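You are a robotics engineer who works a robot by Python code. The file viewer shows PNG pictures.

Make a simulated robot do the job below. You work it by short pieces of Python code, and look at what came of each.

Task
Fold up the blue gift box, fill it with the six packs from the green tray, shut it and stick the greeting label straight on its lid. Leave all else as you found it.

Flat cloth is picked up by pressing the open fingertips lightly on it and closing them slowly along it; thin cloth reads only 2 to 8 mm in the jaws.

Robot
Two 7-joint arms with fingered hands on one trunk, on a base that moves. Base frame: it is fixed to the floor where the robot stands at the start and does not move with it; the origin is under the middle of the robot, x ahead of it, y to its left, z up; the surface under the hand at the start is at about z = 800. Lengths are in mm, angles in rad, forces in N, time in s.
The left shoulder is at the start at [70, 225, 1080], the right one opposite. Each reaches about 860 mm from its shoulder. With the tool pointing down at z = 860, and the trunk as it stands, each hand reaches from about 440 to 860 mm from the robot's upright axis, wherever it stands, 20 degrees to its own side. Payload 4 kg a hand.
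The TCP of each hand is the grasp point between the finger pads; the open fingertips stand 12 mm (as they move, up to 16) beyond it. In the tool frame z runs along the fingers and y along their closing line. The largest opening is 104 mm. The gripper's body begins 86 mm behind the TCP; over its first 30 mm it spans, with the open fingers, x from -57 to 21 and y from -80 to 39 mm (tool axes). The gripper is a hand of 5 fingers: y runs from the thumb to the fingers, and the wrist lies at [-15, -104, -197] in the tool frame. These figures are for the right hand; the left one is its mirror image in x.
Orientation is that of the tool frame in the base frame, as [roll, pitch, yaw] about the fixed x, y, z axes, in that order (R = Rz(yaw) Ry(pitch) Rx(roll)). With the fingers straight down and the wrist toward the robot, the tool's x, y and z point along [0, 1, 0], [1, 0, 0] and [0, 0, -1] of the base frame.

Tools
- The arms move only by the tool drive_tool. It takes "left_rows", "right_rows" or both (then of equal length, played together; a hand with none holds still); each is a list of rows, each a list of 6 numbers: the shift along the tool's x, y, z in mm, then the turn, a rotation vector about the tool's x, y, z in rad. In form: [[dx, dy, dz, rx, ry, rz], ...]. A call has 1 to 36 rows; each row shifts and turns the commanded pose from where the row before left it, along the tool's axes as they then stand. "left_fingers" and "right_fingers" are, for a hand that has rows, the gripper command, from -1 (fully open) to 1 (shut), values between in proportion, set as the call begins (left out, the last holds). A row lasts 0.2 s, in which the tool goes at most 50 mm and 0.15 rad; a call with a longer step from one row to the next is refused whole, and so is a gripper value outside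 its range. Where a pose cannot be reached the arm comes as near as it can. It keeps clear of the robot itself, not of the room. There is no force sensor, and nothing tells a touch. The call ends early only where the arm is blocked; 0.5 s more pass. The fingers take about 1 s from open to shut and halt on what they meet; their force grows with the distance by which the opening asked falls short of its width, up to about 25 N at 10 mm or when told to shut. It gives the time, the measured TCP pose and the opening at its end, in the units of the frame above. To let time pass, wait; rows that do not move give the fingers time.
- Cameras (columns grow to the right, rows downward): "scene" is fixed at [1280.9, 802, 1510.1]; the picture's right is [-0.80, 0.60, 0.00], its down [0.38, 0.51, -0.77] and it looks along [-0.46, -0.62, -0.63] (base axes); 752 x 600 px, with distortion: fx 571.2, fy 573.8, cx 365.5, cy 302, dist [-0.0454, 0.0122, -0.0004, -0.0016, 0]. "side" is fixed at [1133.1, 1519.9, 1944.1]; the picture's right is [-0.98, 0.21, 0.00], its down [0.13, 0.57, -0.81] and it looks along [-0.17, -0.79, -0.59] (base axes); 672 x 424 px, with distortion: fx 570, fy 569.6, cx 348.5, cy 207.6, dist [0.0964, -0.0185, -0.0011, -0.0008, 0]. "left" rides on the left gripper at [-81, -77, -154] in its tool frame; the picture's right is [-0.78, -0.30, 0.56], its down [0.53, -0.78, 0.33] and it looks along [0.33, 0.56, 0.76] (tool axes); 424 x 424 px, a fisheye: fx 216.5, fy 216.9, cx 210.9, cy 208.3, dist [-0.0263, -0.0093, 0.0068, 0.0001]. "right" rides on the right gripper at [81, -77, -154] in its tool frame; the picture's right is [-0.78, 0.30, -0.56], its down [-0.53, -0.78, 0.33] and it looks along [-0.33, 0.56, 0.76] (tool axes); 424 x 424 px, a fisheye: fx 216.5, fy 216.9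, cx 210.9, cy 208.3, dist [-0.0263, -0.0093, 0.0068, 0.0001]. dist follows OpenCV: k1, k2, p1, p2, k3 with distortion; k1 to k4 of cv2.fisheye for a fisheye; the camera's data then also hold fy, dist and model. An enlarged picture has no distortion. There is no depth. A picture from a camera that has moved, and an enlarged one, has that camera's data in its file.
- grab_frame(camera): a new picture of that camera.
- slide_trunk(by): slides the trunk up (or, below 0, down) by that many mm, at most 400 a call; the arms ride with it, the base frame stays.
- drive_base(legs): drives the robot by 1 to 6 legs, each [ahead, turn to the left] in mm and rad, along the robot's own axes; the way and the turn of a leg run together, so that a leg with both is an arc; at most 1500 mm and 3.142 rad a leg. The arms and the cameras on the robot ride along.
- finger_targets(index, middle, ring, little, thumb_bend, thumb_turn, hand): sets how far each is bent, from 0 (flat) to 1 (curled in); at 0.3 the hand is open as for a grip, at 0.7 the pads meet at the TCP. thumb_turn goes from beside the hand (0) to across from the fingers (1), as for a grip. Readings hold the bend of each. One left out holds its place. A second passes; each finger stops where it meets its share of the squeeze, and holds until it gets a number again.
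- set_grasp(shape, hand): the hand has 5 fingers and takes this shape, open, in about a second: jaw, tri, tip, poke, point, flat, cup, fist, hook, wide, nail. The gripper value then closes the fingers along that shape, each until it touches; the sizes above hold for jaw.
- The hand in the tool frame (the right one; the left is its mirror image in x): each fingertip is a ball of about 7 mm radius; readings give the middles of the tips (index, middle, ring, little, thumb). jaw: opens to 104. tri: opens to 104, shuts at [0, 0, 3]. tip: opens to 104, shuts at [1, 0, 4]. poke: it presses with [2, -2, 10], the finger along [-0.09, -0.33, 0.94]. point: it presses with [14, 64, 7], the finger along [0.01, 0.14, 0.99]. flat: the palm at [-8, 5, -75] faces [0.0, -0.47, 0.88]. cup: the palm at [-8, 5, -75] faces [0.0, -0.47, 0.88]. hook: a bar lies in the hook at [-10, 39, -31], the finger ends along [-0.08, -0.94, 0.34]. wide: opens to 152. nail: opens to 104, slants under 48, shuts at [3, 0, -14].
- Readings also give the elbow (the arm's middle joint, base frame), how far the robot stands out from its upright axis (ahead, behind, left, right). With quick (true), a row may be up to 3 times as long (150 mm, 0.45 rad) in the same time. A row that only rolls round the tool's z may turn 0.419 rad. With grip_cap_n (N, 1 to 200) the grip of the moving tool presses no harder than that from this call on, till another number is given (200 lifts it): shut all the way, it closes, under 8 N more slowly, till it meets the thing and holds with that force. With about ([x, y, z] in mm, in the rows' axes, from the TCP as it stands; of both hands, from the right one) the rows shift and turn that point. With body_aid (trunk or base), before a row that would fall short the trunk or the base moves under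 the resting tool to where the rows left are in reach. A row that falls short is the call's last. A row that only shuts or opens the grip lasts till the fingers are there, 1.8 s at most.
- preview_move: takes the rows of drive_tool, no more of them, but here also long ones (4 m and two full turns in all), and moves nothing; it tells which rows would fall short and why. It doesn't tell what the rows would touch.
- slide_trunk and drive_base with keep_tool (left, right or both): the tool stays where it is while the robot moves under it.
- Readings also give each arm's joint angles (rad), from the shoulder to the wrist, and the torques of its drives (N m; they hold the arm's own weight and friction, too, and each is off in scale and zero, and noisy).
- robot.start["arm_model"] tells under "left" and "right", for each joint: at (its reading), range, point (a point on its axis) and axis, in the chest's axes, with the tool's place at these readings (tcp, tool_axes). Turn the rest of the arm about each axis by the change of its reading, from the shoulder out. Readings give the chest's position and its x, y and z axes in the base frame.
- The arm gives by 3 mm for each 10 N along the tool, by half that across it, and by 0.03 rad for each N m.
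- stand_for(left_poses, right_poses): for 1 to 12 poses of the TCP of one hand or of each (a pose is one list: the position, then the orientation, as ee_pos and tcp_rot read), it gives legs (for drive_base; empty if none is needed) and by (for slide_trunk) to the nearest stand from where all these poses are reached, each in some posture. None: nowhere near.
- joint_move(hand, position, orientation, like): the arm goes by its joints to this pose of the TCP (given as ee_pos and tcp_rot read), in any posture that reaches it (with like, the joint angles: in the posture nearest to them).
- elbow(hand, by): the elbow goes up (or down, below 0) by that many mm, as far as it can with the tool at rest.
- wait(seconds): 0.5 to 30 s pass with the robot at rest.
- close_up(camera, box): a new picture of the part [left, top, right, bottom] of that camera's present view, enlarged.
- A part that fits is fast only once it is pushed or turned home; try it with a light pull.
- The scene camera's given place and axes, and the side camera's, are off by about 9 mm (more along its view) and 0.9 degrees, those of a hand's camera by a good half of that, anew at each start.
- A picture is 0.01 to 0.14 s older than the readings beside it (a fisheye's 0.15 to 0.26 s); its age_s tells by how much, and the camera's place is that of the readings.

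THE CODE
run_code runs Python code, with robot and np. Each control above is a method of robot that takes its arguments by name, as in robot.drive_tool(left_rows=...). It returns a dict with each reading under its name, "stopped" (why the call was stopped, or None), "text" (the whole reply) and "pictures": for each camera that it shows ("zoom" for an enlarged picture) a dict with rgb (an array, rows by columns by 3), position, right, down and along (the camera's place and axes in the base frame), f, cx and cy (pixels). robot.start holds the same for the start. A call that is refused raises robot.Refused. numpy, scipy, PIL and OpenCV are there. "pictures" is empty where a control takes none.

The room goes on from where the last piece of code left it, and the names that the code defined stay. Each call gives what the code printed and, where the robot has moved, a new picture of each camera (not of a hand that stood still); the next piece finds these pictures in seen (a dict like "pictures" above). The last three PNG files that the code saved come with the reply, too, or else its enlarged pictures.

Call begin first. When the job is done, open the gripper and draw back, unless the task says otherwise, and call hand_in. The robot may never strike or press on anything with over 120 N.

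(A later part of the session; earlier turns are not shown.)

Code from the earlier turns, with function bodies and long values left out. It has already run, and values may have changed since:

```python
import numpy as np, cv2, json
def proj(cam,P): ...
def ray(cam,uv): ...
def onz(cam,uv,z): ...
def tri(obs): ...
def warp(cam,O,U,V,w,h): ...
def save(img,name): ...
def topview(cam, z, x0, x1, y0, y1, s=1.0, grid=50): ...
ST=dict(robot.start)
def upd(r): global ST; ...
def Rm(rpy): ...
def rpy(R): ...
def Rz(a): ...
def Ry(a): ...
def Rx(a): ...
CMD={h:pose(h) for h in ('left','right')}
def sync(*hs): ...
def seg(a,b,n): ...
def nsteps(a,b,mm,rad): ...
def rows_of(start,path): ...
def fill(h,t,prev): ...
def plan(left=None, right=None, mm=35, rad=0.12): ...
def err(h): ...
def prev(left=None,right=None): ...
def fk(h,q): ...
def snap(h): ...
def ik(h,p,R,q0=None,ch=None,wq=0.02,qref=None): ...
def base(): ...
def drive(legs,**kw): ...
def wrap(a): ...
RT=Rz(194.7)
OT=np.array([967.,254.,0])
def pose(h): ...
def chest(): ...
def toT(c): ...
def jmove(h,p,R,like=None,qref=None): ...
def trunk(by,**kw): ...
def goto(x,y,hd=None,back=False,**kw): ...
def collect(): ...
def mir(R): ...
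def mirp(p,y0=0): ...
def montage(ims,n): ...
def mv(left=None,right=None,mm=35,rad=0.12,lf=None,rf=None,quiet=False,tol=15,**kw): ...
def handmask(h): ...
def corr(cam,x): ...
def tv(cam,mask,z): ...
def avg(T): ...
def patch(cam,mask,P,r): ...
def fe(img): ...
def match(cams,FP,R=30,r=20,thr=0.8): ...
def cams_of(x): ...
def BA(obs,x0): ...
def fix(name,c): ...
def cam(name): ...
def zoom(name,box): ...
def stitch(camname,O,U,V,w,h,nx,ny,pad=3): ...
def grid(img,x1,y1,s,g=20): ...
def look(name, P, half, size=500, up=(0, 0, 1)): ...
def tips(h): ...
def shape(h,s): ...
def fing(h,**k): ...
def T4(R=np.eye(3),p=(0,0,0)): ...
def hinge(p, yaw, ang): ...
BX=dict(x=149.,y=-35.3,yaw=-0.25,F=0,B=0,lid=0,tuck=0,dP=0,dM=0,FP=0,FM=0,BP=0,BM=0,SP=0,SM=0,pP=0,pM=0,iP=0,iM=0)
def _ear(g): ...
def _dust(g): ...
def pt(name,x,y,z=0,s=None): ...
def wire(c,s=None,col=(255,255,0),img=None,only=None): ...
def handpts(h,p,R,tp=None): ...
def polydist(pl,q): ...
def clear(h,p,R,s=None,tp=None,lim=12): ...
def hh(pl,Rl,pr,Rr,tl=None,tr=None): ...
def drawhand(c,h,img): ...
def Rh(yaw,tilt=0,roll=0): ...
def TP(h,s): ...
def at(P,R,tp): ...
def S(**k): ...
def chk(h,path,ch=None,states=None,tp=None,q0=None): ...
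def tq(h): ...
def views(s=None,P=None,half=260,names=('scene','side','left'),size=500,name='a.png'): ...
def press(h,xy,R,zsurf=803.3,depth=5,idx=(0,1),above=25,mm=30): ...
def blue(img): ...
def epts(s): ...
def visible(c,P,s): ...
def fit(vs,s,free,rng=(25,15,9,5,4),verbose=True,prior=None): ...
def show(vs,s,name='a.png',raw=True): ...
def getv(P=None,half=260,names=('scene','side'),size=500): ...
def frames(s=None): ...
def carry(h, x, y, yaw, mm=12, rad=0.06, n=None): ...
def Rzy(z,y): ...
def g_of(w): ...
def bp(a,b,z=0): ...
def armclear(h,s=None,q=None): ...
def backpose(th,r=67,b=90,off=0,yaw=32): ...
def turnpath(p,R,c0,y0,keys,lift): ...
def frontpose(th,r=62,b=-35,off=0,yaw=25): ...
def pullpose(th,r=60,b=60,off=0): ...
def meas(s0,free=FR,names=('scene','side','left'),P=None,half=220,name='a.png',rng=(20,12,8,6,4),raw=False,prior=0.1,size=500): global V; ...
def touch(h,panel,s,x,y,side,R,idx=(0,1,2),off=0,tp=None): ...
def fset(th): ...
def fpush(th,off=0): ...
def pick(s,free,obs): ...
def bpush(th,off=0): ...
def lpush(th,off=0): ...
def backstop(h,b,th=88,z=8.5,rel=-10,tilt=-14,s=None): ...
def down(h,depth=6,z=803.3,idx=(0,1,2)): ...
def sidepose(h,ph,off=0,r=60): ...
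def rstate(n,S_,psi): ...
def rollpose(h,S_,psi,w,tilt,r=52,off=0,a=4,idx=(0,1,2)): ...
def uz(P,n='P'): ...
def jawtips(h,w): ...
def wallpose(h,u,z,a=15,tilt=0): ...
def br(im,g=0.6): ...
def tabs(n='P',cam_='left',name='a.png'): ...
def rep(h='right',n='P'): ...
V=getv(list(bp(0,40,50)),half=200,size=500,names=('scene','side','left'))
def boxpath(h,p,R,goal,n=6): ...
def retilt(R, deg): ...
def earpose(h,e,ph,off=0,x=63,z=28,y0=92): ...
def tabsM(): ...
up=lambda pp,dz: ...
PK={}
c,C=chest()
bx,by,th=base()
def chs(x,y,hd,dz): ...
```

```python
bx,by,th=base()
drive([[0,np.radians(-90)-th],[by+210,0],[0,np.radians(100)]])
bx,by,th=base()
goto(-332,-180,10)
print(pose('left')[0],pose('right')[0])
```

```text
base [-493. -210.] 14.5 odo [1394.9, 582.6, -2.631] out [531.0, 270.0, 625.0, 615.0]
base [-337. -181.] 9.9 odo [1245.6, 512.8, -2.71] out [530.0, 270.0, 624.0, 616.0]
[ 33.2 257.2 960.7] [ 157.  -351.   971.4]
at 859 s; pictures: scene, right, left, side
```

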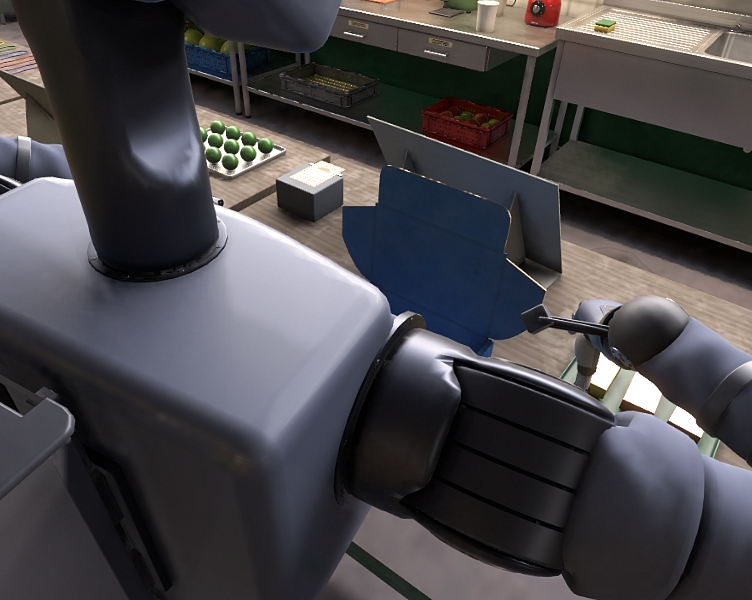

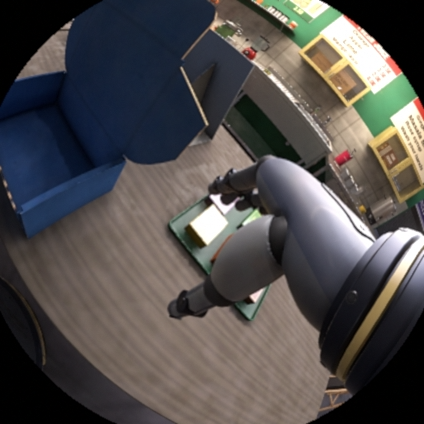

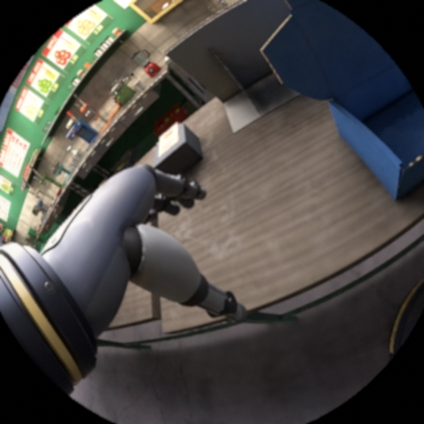

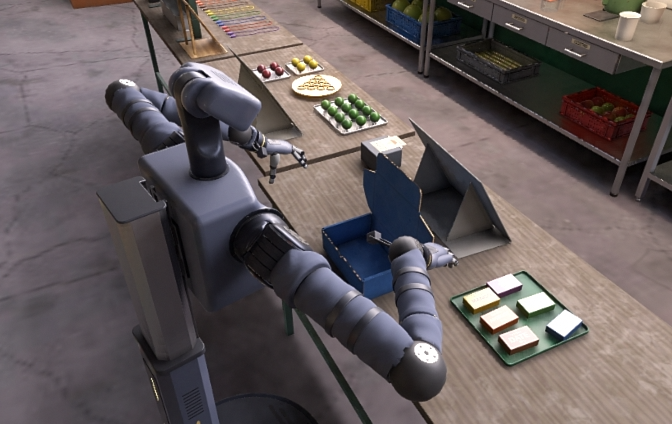

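```python
PL,PW,PH=84.2,50,23
def pkpts(k):
    c_,y=PK[k]; Q=Rz(y); return np.array([c_+Q@[sx*PL/2,sy*PW/2,dz] for dz in (0,-PH) for sx,sy in ((1,1),(1,-1),(-1,-1),(-1,1))])
def drawpk(v,ks=None,im=None):
    im=np.ascontiguousarray((v['rgb'] if im is None else im).copy())
    for k in ks or PK:
        P=pkpts(k)
        if ((P-v['position'])@v['along']).min()<20: continue
        uv=proj(v,P)
        for i in range(4):
            cv2.line(im,tuple(np.round(uv[i]*8).astype(int).tolist()),tuple(np.round(uv[(i+1)%4]*8).astype(int).tolist()),(255,0,255),1,cv2.LINE_AA,3)
    return im
def pkview(P,half=110,names=('right','side'),size=500,name='a.png'):
    global V
    V={n:look(n,P,half,size) for n in names}; save(np.hstack([drawpk(v) for v in V.values()]),name)
for k in PK: PK[k]=(np.array([*PK[k][0][:2],826.5]),PK[k][1])
def gpose(k,mode,z,tilt=0,dx=None):
    c_,y=PK[k]; R=Rh(y+(90 if mode=='W' else 0),tilt); dx=(9 if mode=='W' else 7) if dx is None else dx
    # dx: pack centre lies at tool x=-dx ; z = height of fingertip centres (tool z=3.5)
    return (np.array([c_[0],c_[1],z])-R@[-dx,0,3.5],R)
p,R=gpose('mango','W',818)
mv(right=[([220,-400,960],Rh(45,10)),(p+[0,0,60],R)],mm=35,rf=g_of(62))
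print(ST['right_joint angles'],tips('right'))
pkview([333,-364,830],half=90,names=('right','side','left'))
```

```text
right at [ 324.6 -364.1  879.6] err [ 0.9  0.  -1.9] [-0.   0.2  0. ] open 61.8
[1.066, 0.698, -1.004, 0.934, 1.763, -1.337, -1.34] [[ 318.7 -326.2  875.8]
 [ 335.9 -325.7  875.5]
 [ 352.7 -324.7  878.9]
 [ 367.7 -323.9  891. ]
 [ 324.5 -403.3  876.7]]
at 864 s; pictures: scene, right, side, a.png
```

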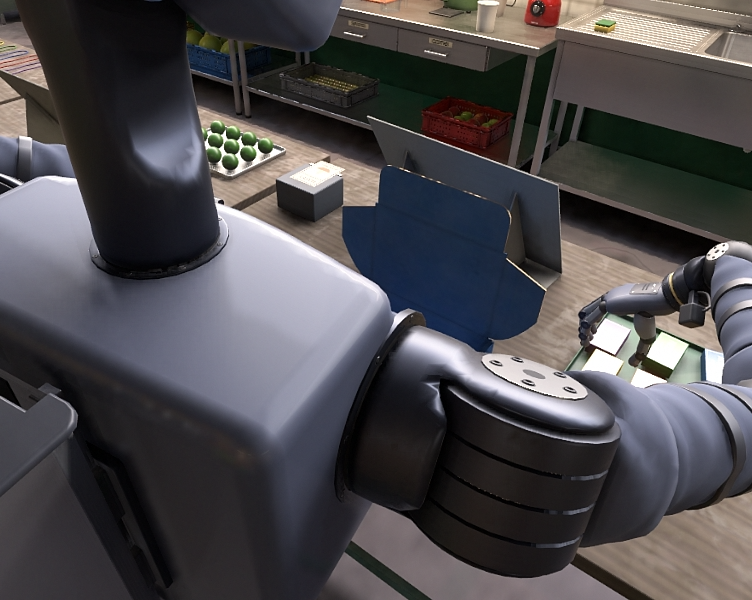

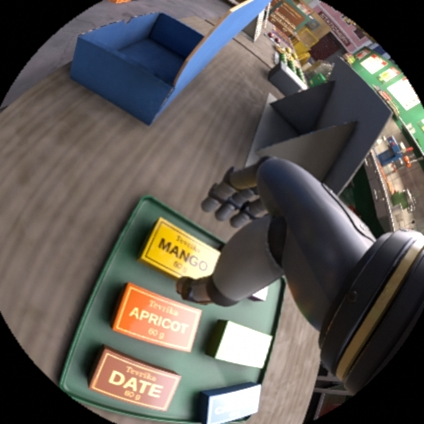

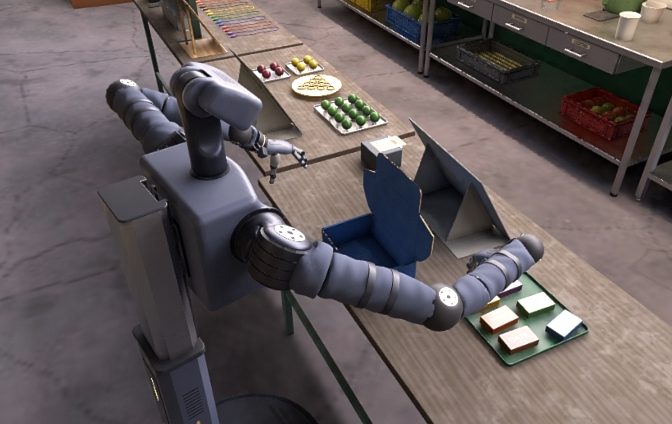

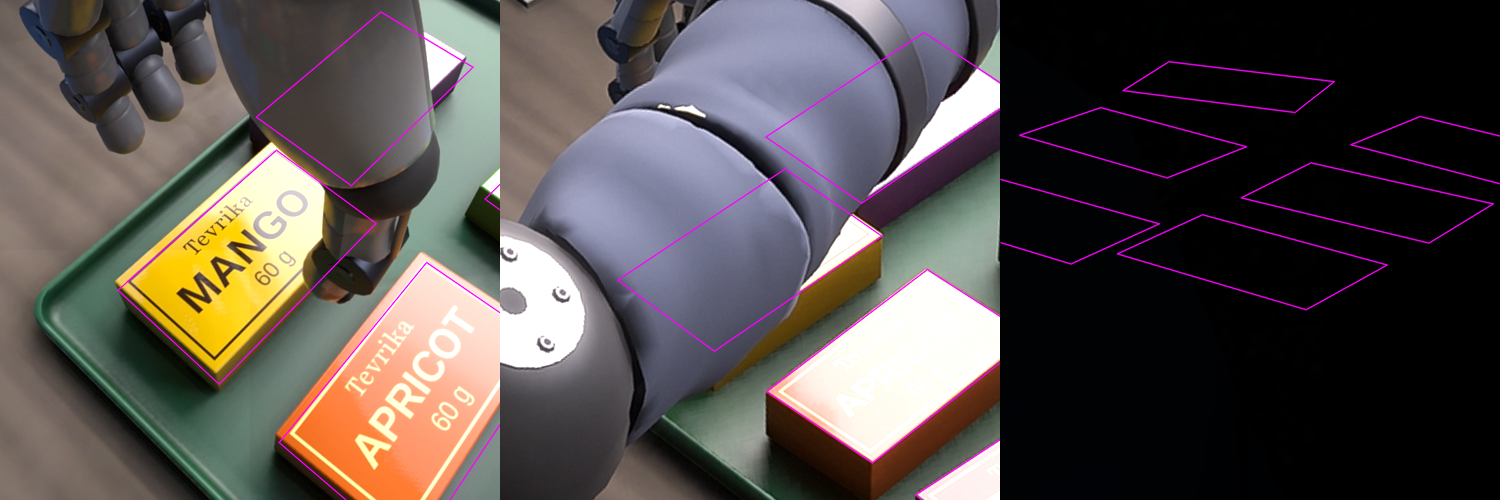

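```python
def tv(name,z,x0,x1,y0,y1,s=0.4,n=3):
    w=int((y1-y0)/s);h=int((x1-x0)/s)
    return stitch(name,np.array([x1,y1,z],float),np.array([0,-s,0.]),np.array([-s,0,0.]),w,h,n,n)
ext=(255,530,-580,-305)
I1=tv('right',826.5,*ext); c1=cam('right')
mv(right=[([400,-400,900],Rh(35,0))],mm=35,quiet=True)
I2=tv('right',826.5,*ext); c2=cam('right'); print(c1['position'],c2['position'])
def ovtop(I,ext,s=0.4):
    I=np.ascontiguousarray(I.copy())
    for k in PK:
        P=pkpts(k)[:4]; uv=np.c_[(ext[3]-P[:,1])/s,(ext[1]-P[:,0])/s]
        cv2.polylines(I,[np.round(uv*8).astype(np.int32)],True,(255,0,255),1,cv2.LINE_AA,3)
    return I
save(np.hstack([ovtop(I1,ext),ovtop(I2,ext)]),'a.png')
```

```text
[ 251.1 -438.2 1033.8] [ 296.8 -385.1 1052.2]
at 866 s; pictures: scene, right, side, a.png
```

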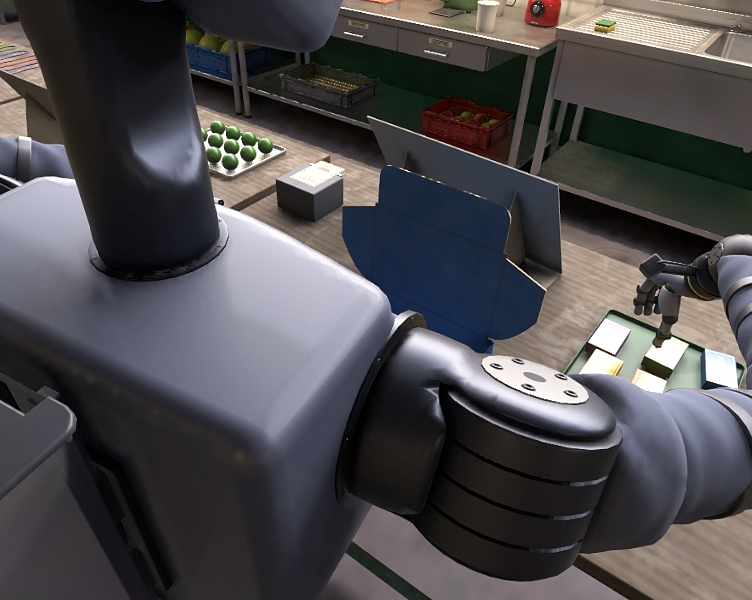

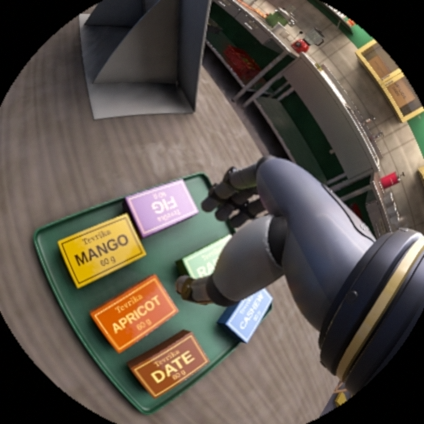

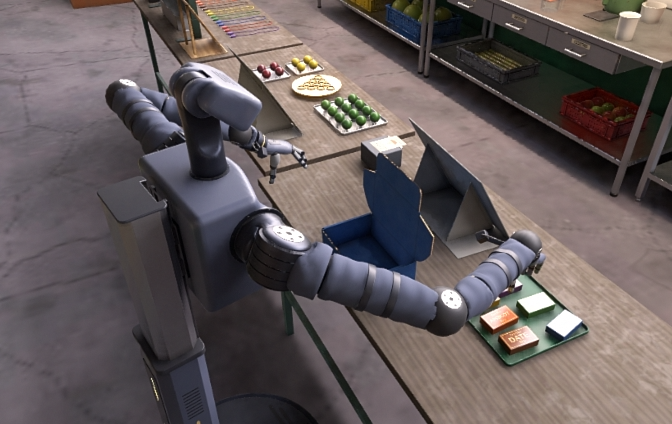

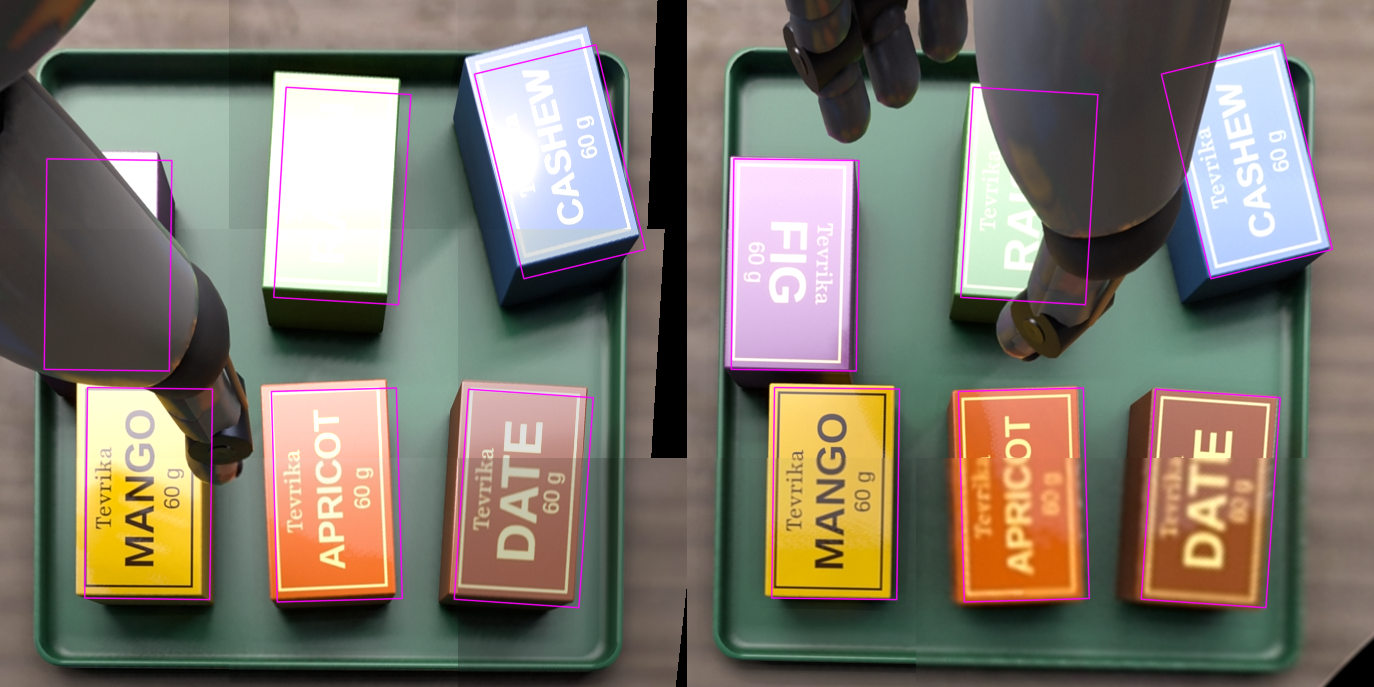

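```python
for k in PK: PK[k]=(PK[k][0]+[1,2,0],PK[k][1])
p,R=gpose('mango','W',819.5)
mv(right=[(p+[0,0,45],R)],mm=30,quiet=True)
mv(right=[(p+[0,0,15],R),(p,R)],mm=10); print(tips('right'))
mv(right=[(p,R)]*5,rf=1,grip_cap_n=10); print(tips('right'))
mv(right=[(p+[0,0,25],R)],mm=8,quiet=True); mv(right=[(p+[0,-10,95],R)],mm=25)
def held(k,gp):
    # pack pose relative to the tool at the grasp
    return (gp[1].T@(PK[k][0]-gp[0]), gp[1].T@Rz(PK[k][1]))
HELD=held('mango',(p,R))
def updheld(k):
    p,R=pose('right'); Q=R@HELD[1]; PK[k]=(p+R@HELD[0],np.degrees(np.arctan2(Q[1,0],Q[0,0])))
updheld('mango'); pkview(PK['mango'][0],half=80,names=('right','side'))
```

```text
right at [ 324.2 -360.9  821.7] err [-0.5  1.2 -1.3] [-0.1  0.2  0. ] open 61.8
[[ 318.3 -323.   817.9]
 [ 335.5 -322.5  817.6]
 [ 352.3 -321.5  821. ]
 [ 367.3 -320.7  833.1]
 [ 324.1 -400.1  818.9]]
right at [ 324.2 -360.7  821.9] err [-0.6  1.5 -1.1] [-0.1  0.2  0. ] open 43.0
[[ 318.  -332.1  818. ]
 [ 335.6 -332.   818.5]
 [ 352.2 -334.   822.3]
 [ 366.7 -336.2  833.5]
 [ 322.9 -391.5  818.9]]
right at [ 324.  -373.5  914.3] err [-0.7 -1.3 -3.7] [-0.1  0.1  0. ] open 43.5
at 873 s; pictures: scene, right, side, a.png
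```

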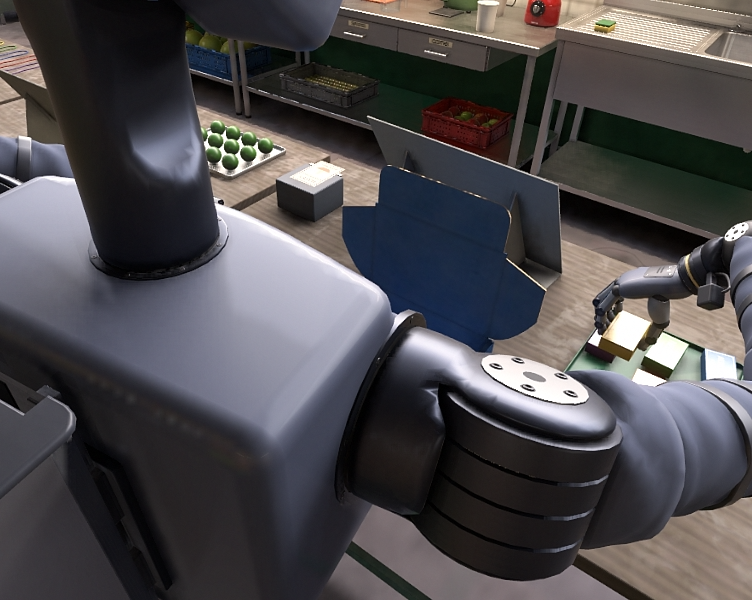

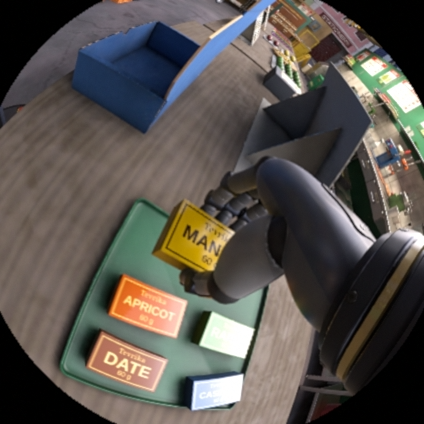

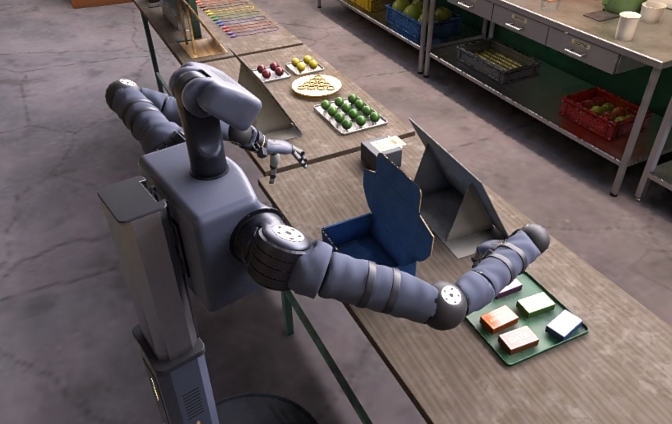

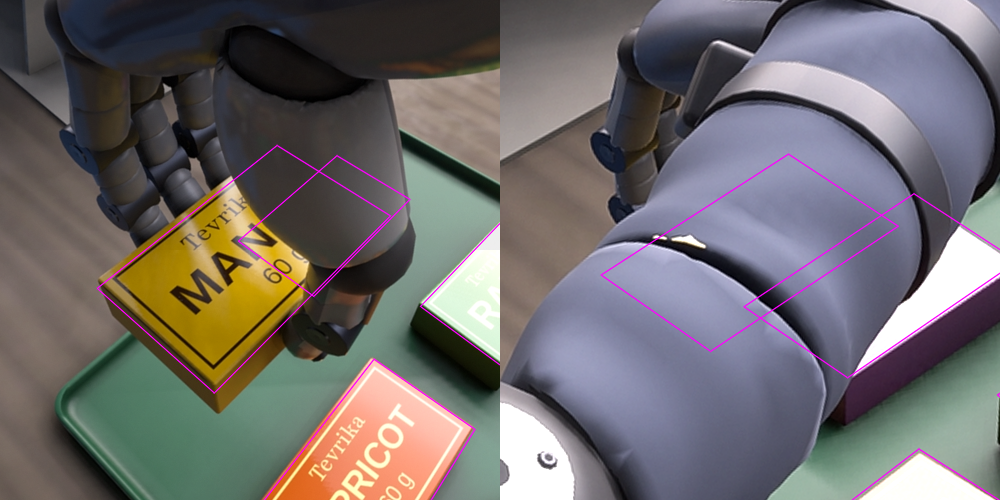

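```python
mv(left=[([60,175,1000],Rh(-55,5))],mm=30,quiet=True)
def placepose(a,b,ztop,yaw=None):
    Q=Rz(BX['yaw']+180 if yaw is None else yaw); R=Q@HELD[1].T; c_=bp(a,b); c_[2]=ztop
    return (c_-R@HELD[0],R)
pp,Rp=placepose(0,-54,826.5); print(pp)
path=[([125,-385,925],Rp),([120,-200,925],Rp),([pp[0]-3,pp[1],920],Rp)]
print([clear('right',*x,lim=25) for x in plan(right=path,mm=60)['right']])
mv(right=path,mm=30); updheld('mango')
s=meas(S(),['x','y','yaw','F','B'],names=('left','side','right'),P=list(bp(0,0,50)),half=190,rng=(12,8,6,4))
```

```text
[126.5 -26.6 823. ]
[{}, {}, {}, {}, {}, {}, {}, {}, {}, {}, {}]
right at [122.4 -25.7 917.2] err [-1.1  0.9 -2.8] [-0.3  0.1 -0.2] open 43.9
{'x': 135.3, 'y': -80.2, 'yaw': -179.7, 'F': 86.7, 'B': 88.0} n 625 med 0.86
at 880 s; pictures: scene, right, left, side, a.png
```

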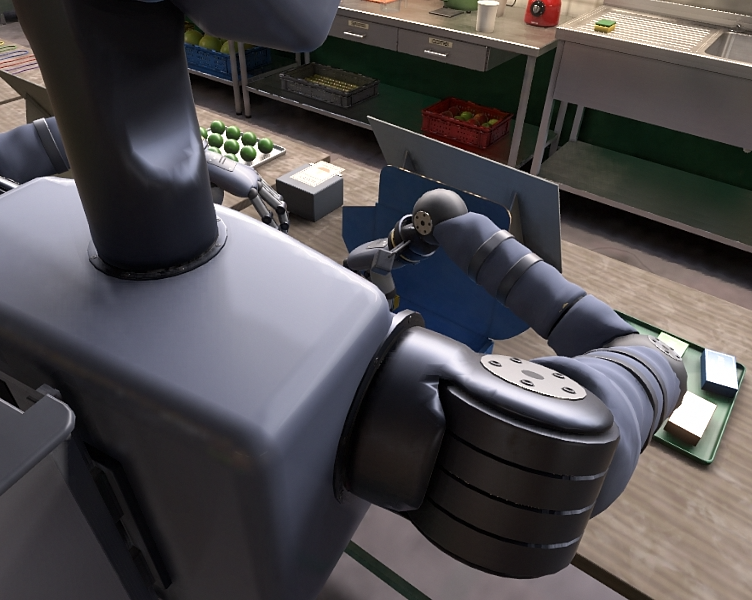

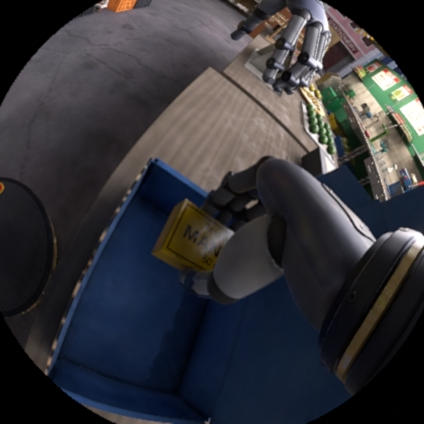

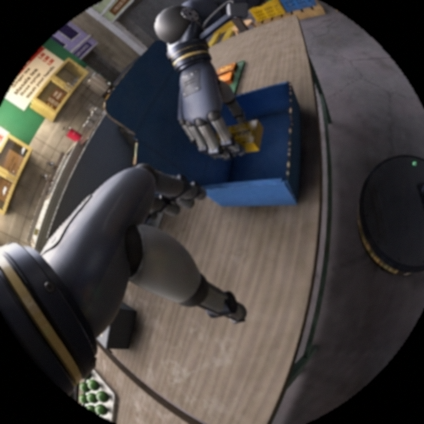

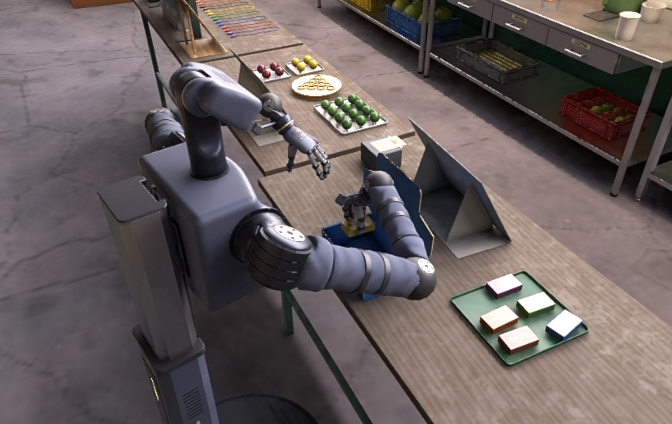

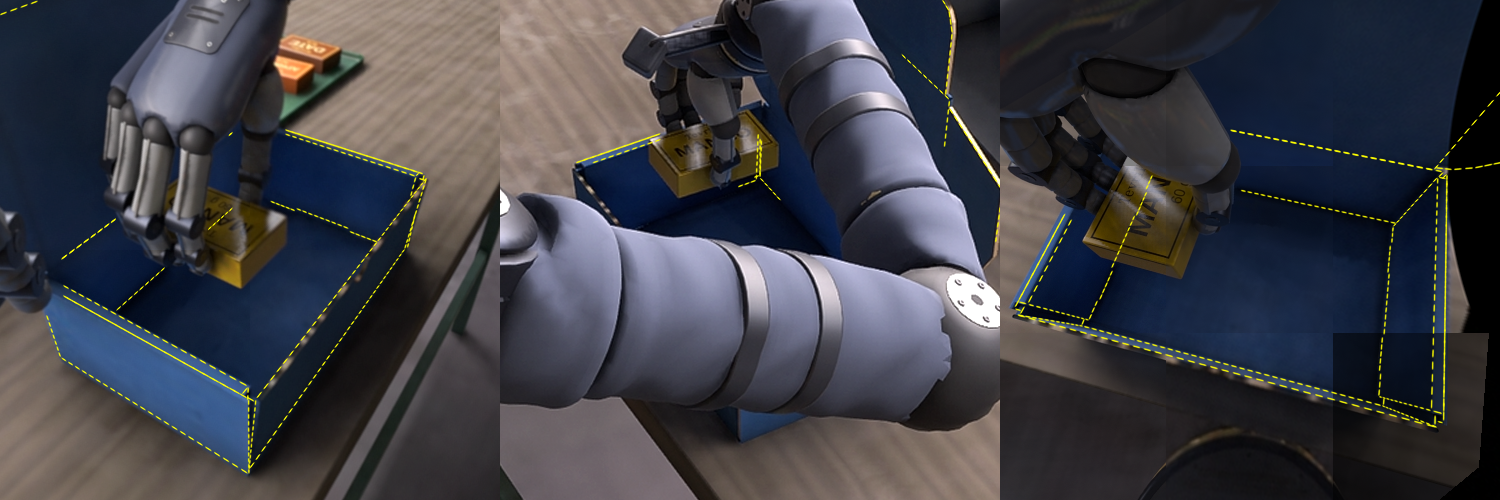

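```python
BX.update({k:s[k] for k in ('x','y','yaw','F','B')})
def setdown(k,pp,Rp,w):
    mv(right=[(pp+[0,0,20],Rp)],mm=25,quiet=True)
    mv(right=[(pp+[0,0,0.5],Rp)],mm=6); updheld(k)
    mv(right=[(None,None)]*3,rf=g_of(w),quiet=True)
    mv(right=[(pp+[0,0,20],Rp)],mm=10,quiet=True)
    mv(right=[([pp[0]-3,pp[1],915],Rp)],mm=30,quiet=True)
setdown('mango',pp,Rp,62)
pkview(bp(0,-30,20),half=120,names=('right','left'),name='b.png')
p,R=gpose('date','L',816)
path=[([120,-200,925],Rh(45,0)),([150,-380,920],Rh(10,0)),(p+[0,0,50],R)]
print([clear('right',*x,lim=25) for x in plan(right=path,mm=60)['right']])
mv(right=path,mm=35,rf=g_of(101)); print(ST['right_joint angles'],tips('right'))
pkview(PK['date'][0],half=90,names=('right','side'))
```

```text
right at [126.  -25.1 822.9] err [-0.5  1.5 -0.6] [-0.1  0.1 -0.2] open 43.8
[{}, {}, {}, {}, {}, {}, {}, {}, {'dP': 'f3:24'}, {}, {}, {}, {}, {}, {}, {}, {}]
right at [ 330.5 -505.6  867.2] err [-1.8 -0.3 -2.3] [-0.3  0.3  0.2] open 96.9
[0.787, 1.07, -0.944, 1.497, 0.817, -0.944, 0.724] [[ 387.9 -503.4  863.7]
 [ 387.1 -520.7  862.9]
 [ 387.2 -536.6  865.6]
 [ 383.8 -551.7  886.3]
 [ 272.7 -501.9  866.1]]
at 890 s; pictures: scene, right, side, b.png, a.png
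```

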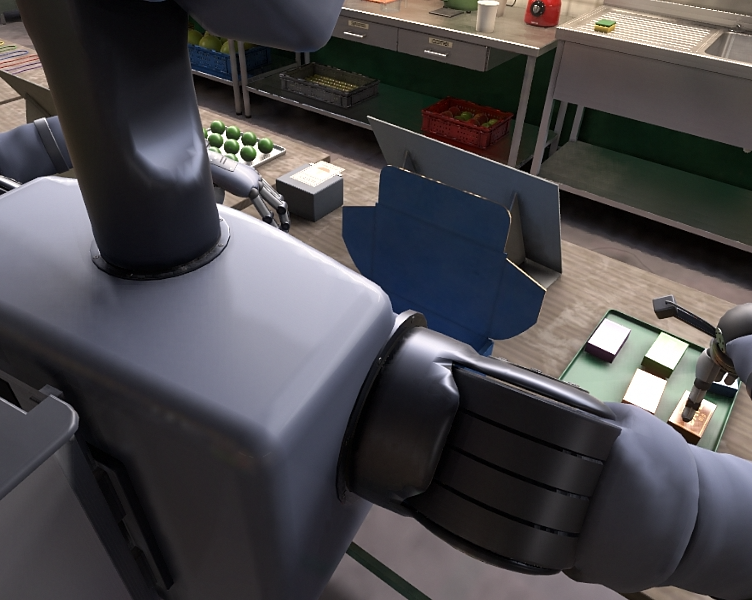

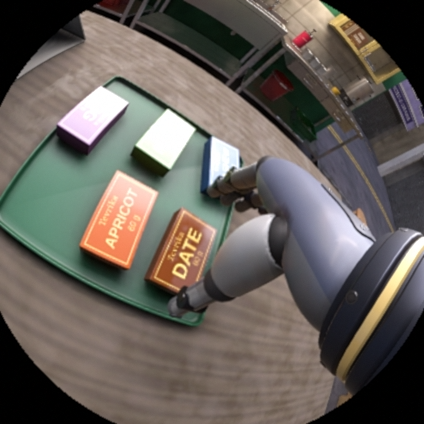

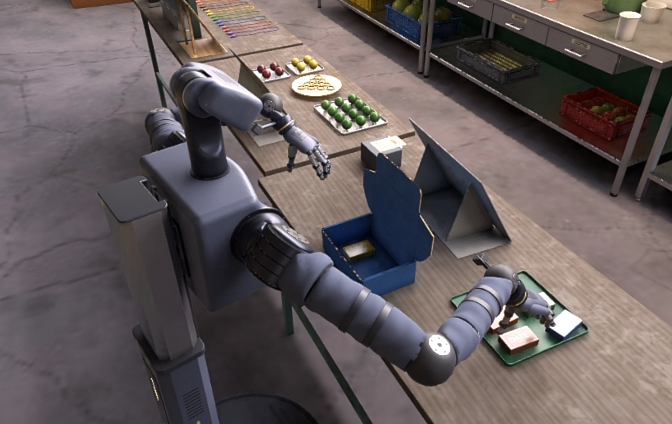

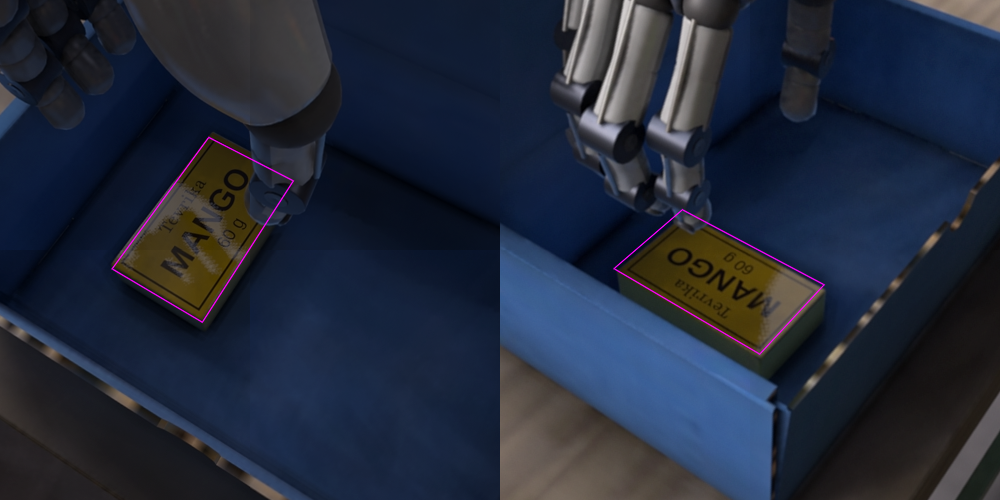

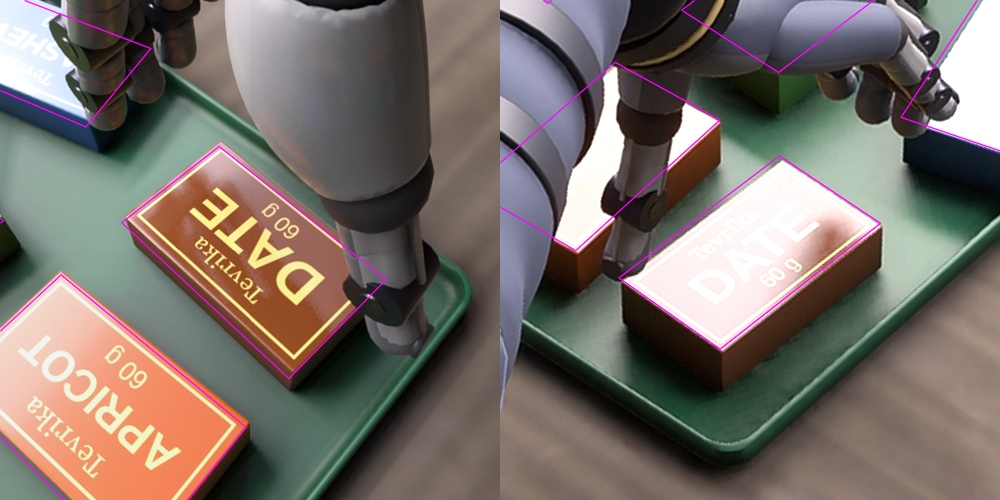

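```python
def pickup(k,p,R,cap=10):
    global HELD
    mv(right=[(p+[0,0,18],R)],mm=20,quiet=True); mv(right=[(p,R)],mm=7,quiet=True); print('err',*err('right'))
    mv(right=[(p,R)]*5,rf=1,grip_cap_n=cap,quiet=True); print('open',ST['right_opening'],tips('right').tolist())
    pa,Ra=pose('right'); tp=np.array(ST['right_fingertips']); HELD=held(k,(pa,Ra))
    HELD[0][1]=(tp[:2,1].mean()+tp[4,1])/2
    mv(right=[(p+[0,0,25],R)],mm=8,quiet=True); print('open',ST['right_opening'])
def tobox(k,a,b,ztop):
    pp,Rp=placepose(a,b,ztop); p,R=CMD['right']
    path=[(np.array([p[0]-15,min(p[1],-385),900]),R),([260,-400,918],Rp),([125,-350,918],retilt(Rp,8)),([118,-200,918],retilt(Rp,8)),([pp[0]-6,pp[1],912],retilt(Rp,4))]
    cl=[clear('right',*x,lim=12) for x in plan(right=path,mm=40)['right']]; print([c_ for c_ in cl if c_])
    mv(right=path,mm=30); updheld(k); print(ST['right_joint angles'])
    print('at place',clear('right',pp,Rp,lim=15))
    return pp,Rp
p,R=gpose('date','L',818); pickup('date',p+[1.5,0,0],R)
pp,Rp=tobox('date',0,0,826.5)
pkview(bp(0,0,60),half=130,names=('right','left'))
```

```text
err [-1.4  1.1 -1.1] [-0.3  0.2  0.2]
open 85.5 [[380.26250942218445, -500.95561703860733, 816.8918764999406], [378.04924533632703, -518.0514813521892, 816.3990423920967], [376.1410809410574, -535.3392979429977, 820.6062155717013], [385.4789734199958, -549.9656970905102, 838.753728129334], [283.7305387836379, -499.81052319956507, 816.0688304875138]]
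open 85.2
[]
right at [129.7 -68.9 911.7] err [-0.4  3.  -0.3] [-0.   0.2 -0. ] open 85.2
[0.833, 0.152, -1.227, 1.892, 0.141, -1.897, 1.377]
at place {'base': 'f0:4', 'table': 'f0:8'}
at 900 s; pictures: scene, right, side, a.png
```

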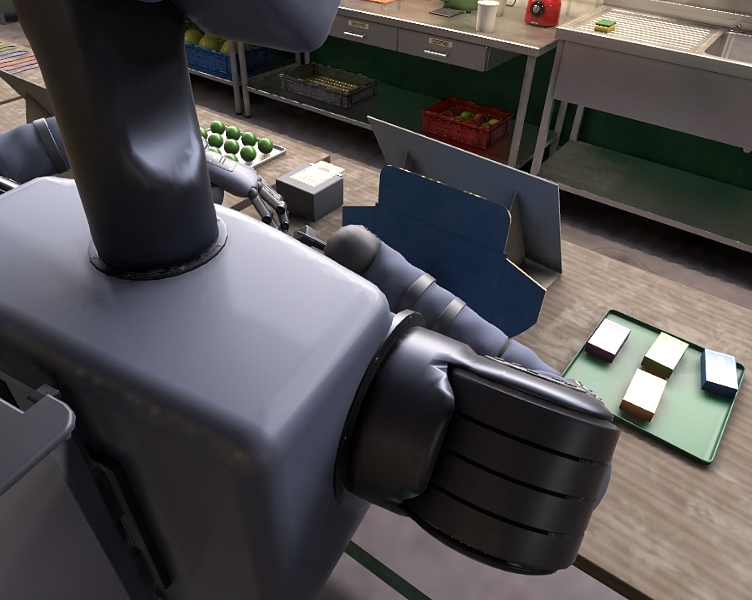

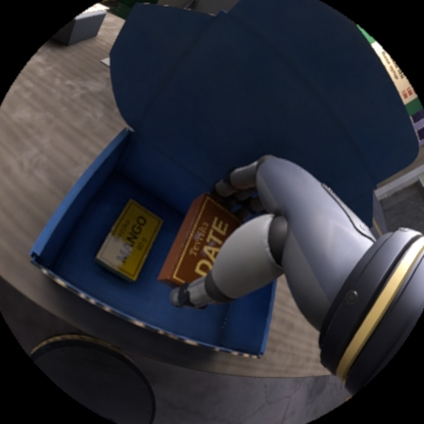

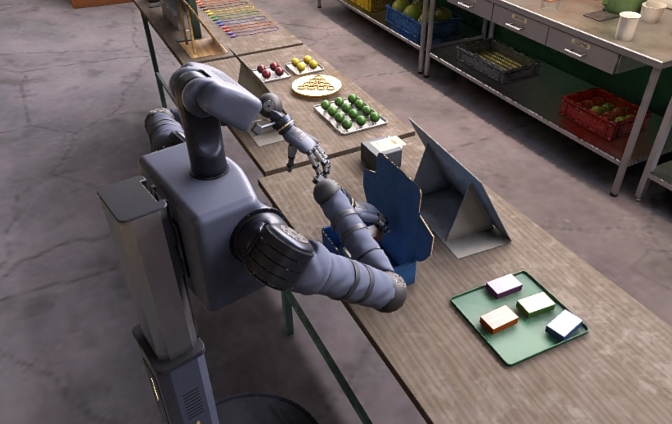

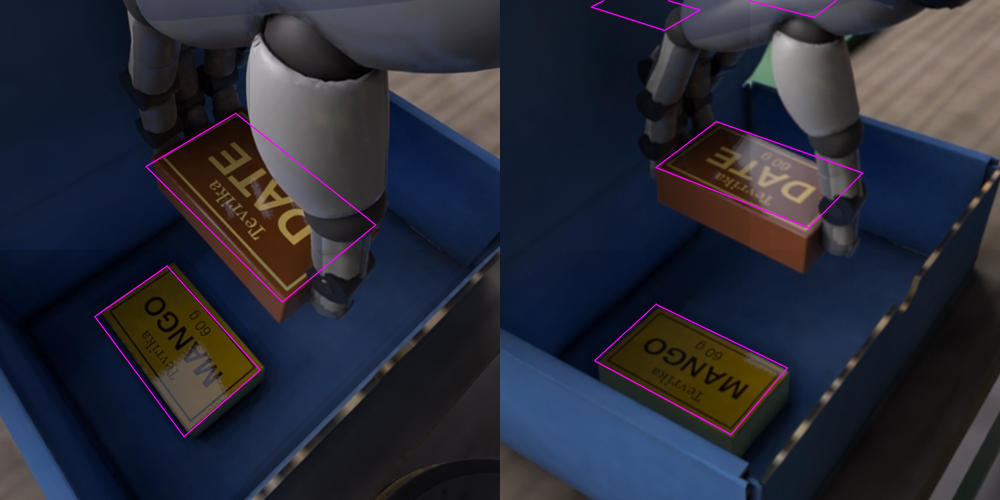

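```python
def setdown(k,pp,Rp,w):
    mv(right=[(pp+[0,0,32],Rp)],mm=25,quiet=True)
    e=err('right')[0]*[0.7,0.7,0]; pp=pp-e
    mv(right=[(pp+[0,0,0.5],Rp)],mm=7); updheld(k)
    mv(right=[(None,None)]*3,rf=g_of(w),quiet=True)
    mv(right=[(pp+[0,0,20],Rp)],mm=10,quiet=True)
    mv(right=[([pp[0]-6,pp[1],910],retilt(Rp,5))],mm=30,quiet=True)
def totray(k,p,R):
    path=[([115,-200,915],Rh(0,8)),([125,-360,915],Rh(0,8)),([250,-400,900],R),(p+[0,0,45],R)]
    cl=[clear('right',*x,tp=jawtips('right',102),lim=12) for x in plan(right=path,mm=40)['right']]; print([c_ for c_ in cl if c_])
    mv(right=path[:2],mm=35,quiet=True); mv(right=path[2:],mm=35,rf=g_of(102)); print(ST['right_joint angles'])
setdown('date',pp,Rp,98)
pkview(bp(0,-20,20),half=120,names=('right','left'),name='b.png')
p,R=gpose('apricot','L',818); totray('apricot',p+[1.5,0,0],R)
pkview(PK['apricot'][0],half=90,names=('right','side'))
```

```text
right at [132.4 -73.6 820.8] err [-3.2 -0.6 -0.2] [0.2 0.1 0. ] open 85.2
[]
right at [ 334.6 -430.7  864.3] err [ 0.  -0.2 -2.2] [ 0.1  0.2 -0. ] open 94.5
[0.843, 0.958, -1.005, 1.534, 0.752, -0.995, 0.763]
at 911 s; pictures: scene, right, side, b.png, a.png
```

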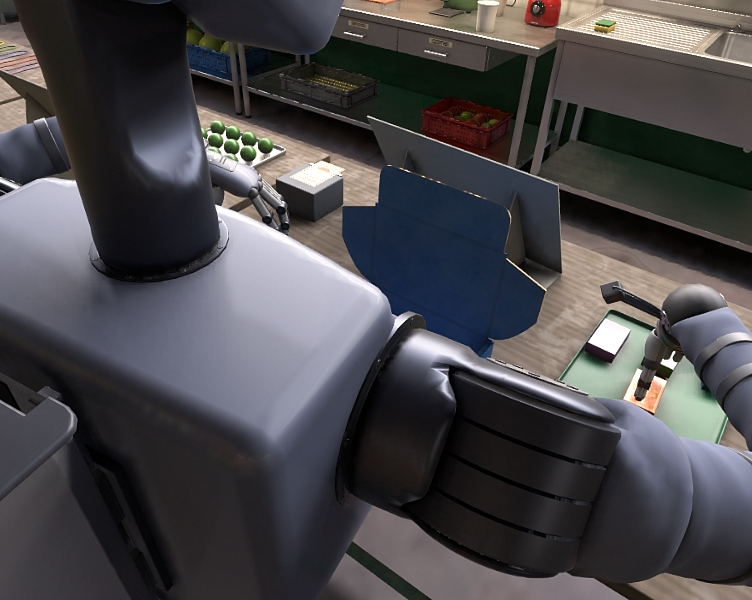

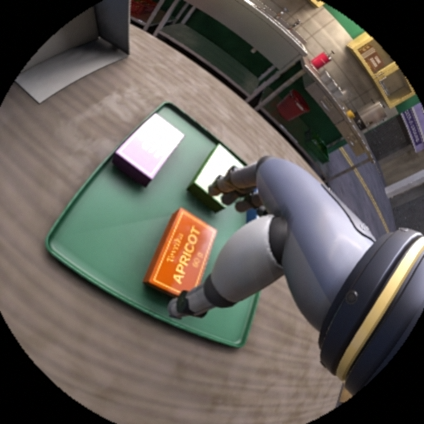

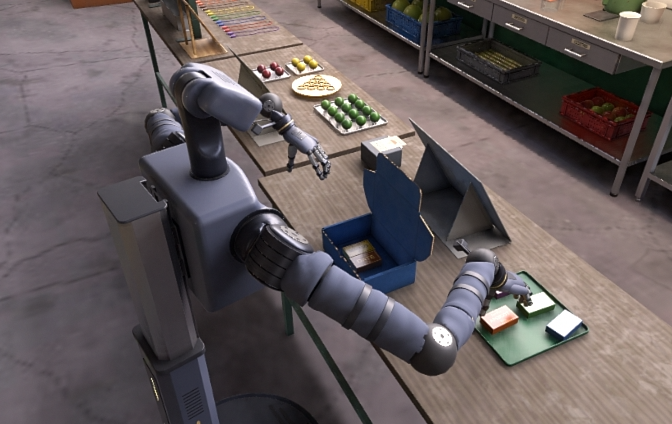

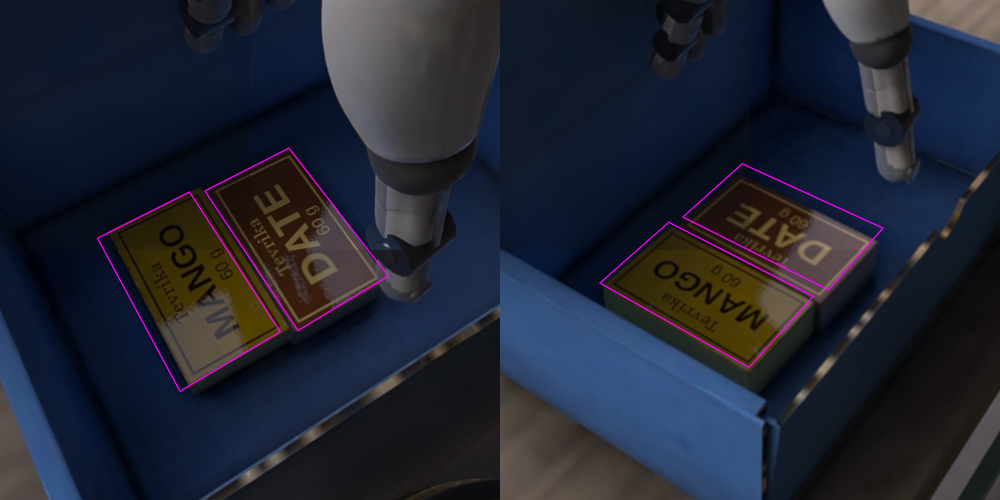

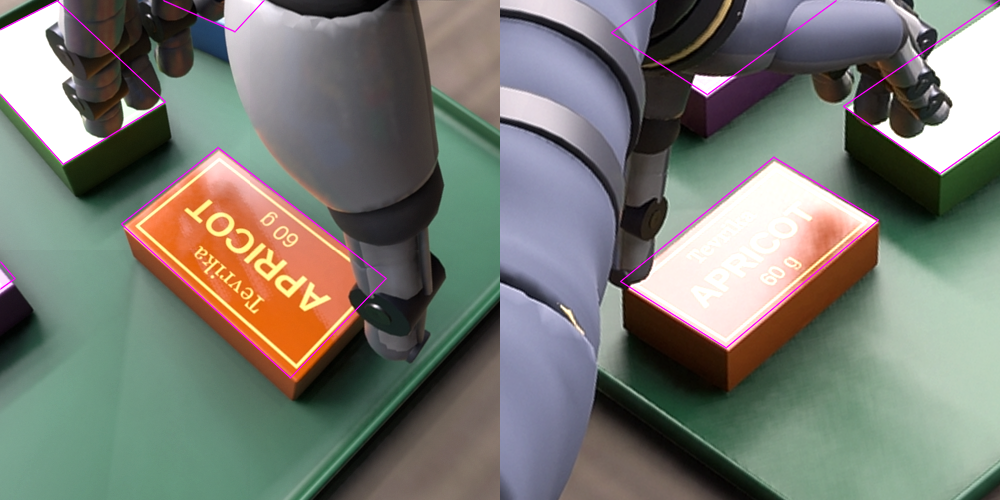

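```python
print(tips('right'))
pickup('apricot',p+[1,0,0],R)
assert 76<ST['right_opening']<92
pp,Rp=tobox('apricot',0,55,826.5)
setdown('apricot',pp,Rp,98)
pkview(bp(0,0,20),half=120,names=('right','left'),name='b.png')
p,R=gpose('cashew','L',819,tilt=3); 
q,e1,e2,el=ik('right',p+[0,0,45],R); print(q,e1,e2)
totray('cashew',p,R); print(tips('right'))
pkview(PK['cashew'][0],half=90,names=('right','side','scene'))
```

```text
[[ 391.6 -423.9  861.3]
 [ 393.9 -440.   859.8]
 [ 394.2 -457.6  863.6]
 [ 388.  -471.6  880.7]
 [ 275.2 -432.3  863.2]]
err [-1.4  0.3 -3.5] [-0.   0.1 -0. ]
open 84.2 [[378.08800208263784, -422.61751142911106, 813.9394299527092], [379.83729910059196, -439.0765445957809, 814.2043585495779], [381.2200666130693, -456.5533348371228, 818.1679121150762], [375.71473547333477, -470.4319800411466, 829.9498702011796], [283.1427092067357, -429.6051151281839, 813.7820919284922]]
open 84.2
[]
right at [ 130.1 -125.7  911.9] err [-1.   1.9 -0.1] [-0.1  0.3  0.1] open 82.7
[0.792, 0.323, -1.192, 2.053, 0.169, -1.881, 1.365]
at place {'base': 'f1:3', 'table': 'f1:7'}
right at [ 136.9 -126.2  819. ] err [-0.   1.1  0.2] [ 0.4 -0.2  0.1] open 80.8
[ 1.1  0.6 -0.5  0.5  1.  -0.9 -0.5] 0.0012448276091109392 0.0001479967463690996
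[]
right at [ 465.7 -519.5  867.2] err [ 1.   0.5 -0.3] [ 0.2  0.  -0. ] open 99.9
[1.134, 0.623, -0.923, 0.457, 1.368, -0.763, -0.449]
[[ 519.8 -499.7  867. ]
 [ 524.1 -517.1  866.5]
 [ 529.  -531.8  871.2]
 [ 530.4 -548.   890. ]
 [ 408.7 -532.9  861.8]]
at 933 s; pictures: scene, right, side, b.png, a.png
```

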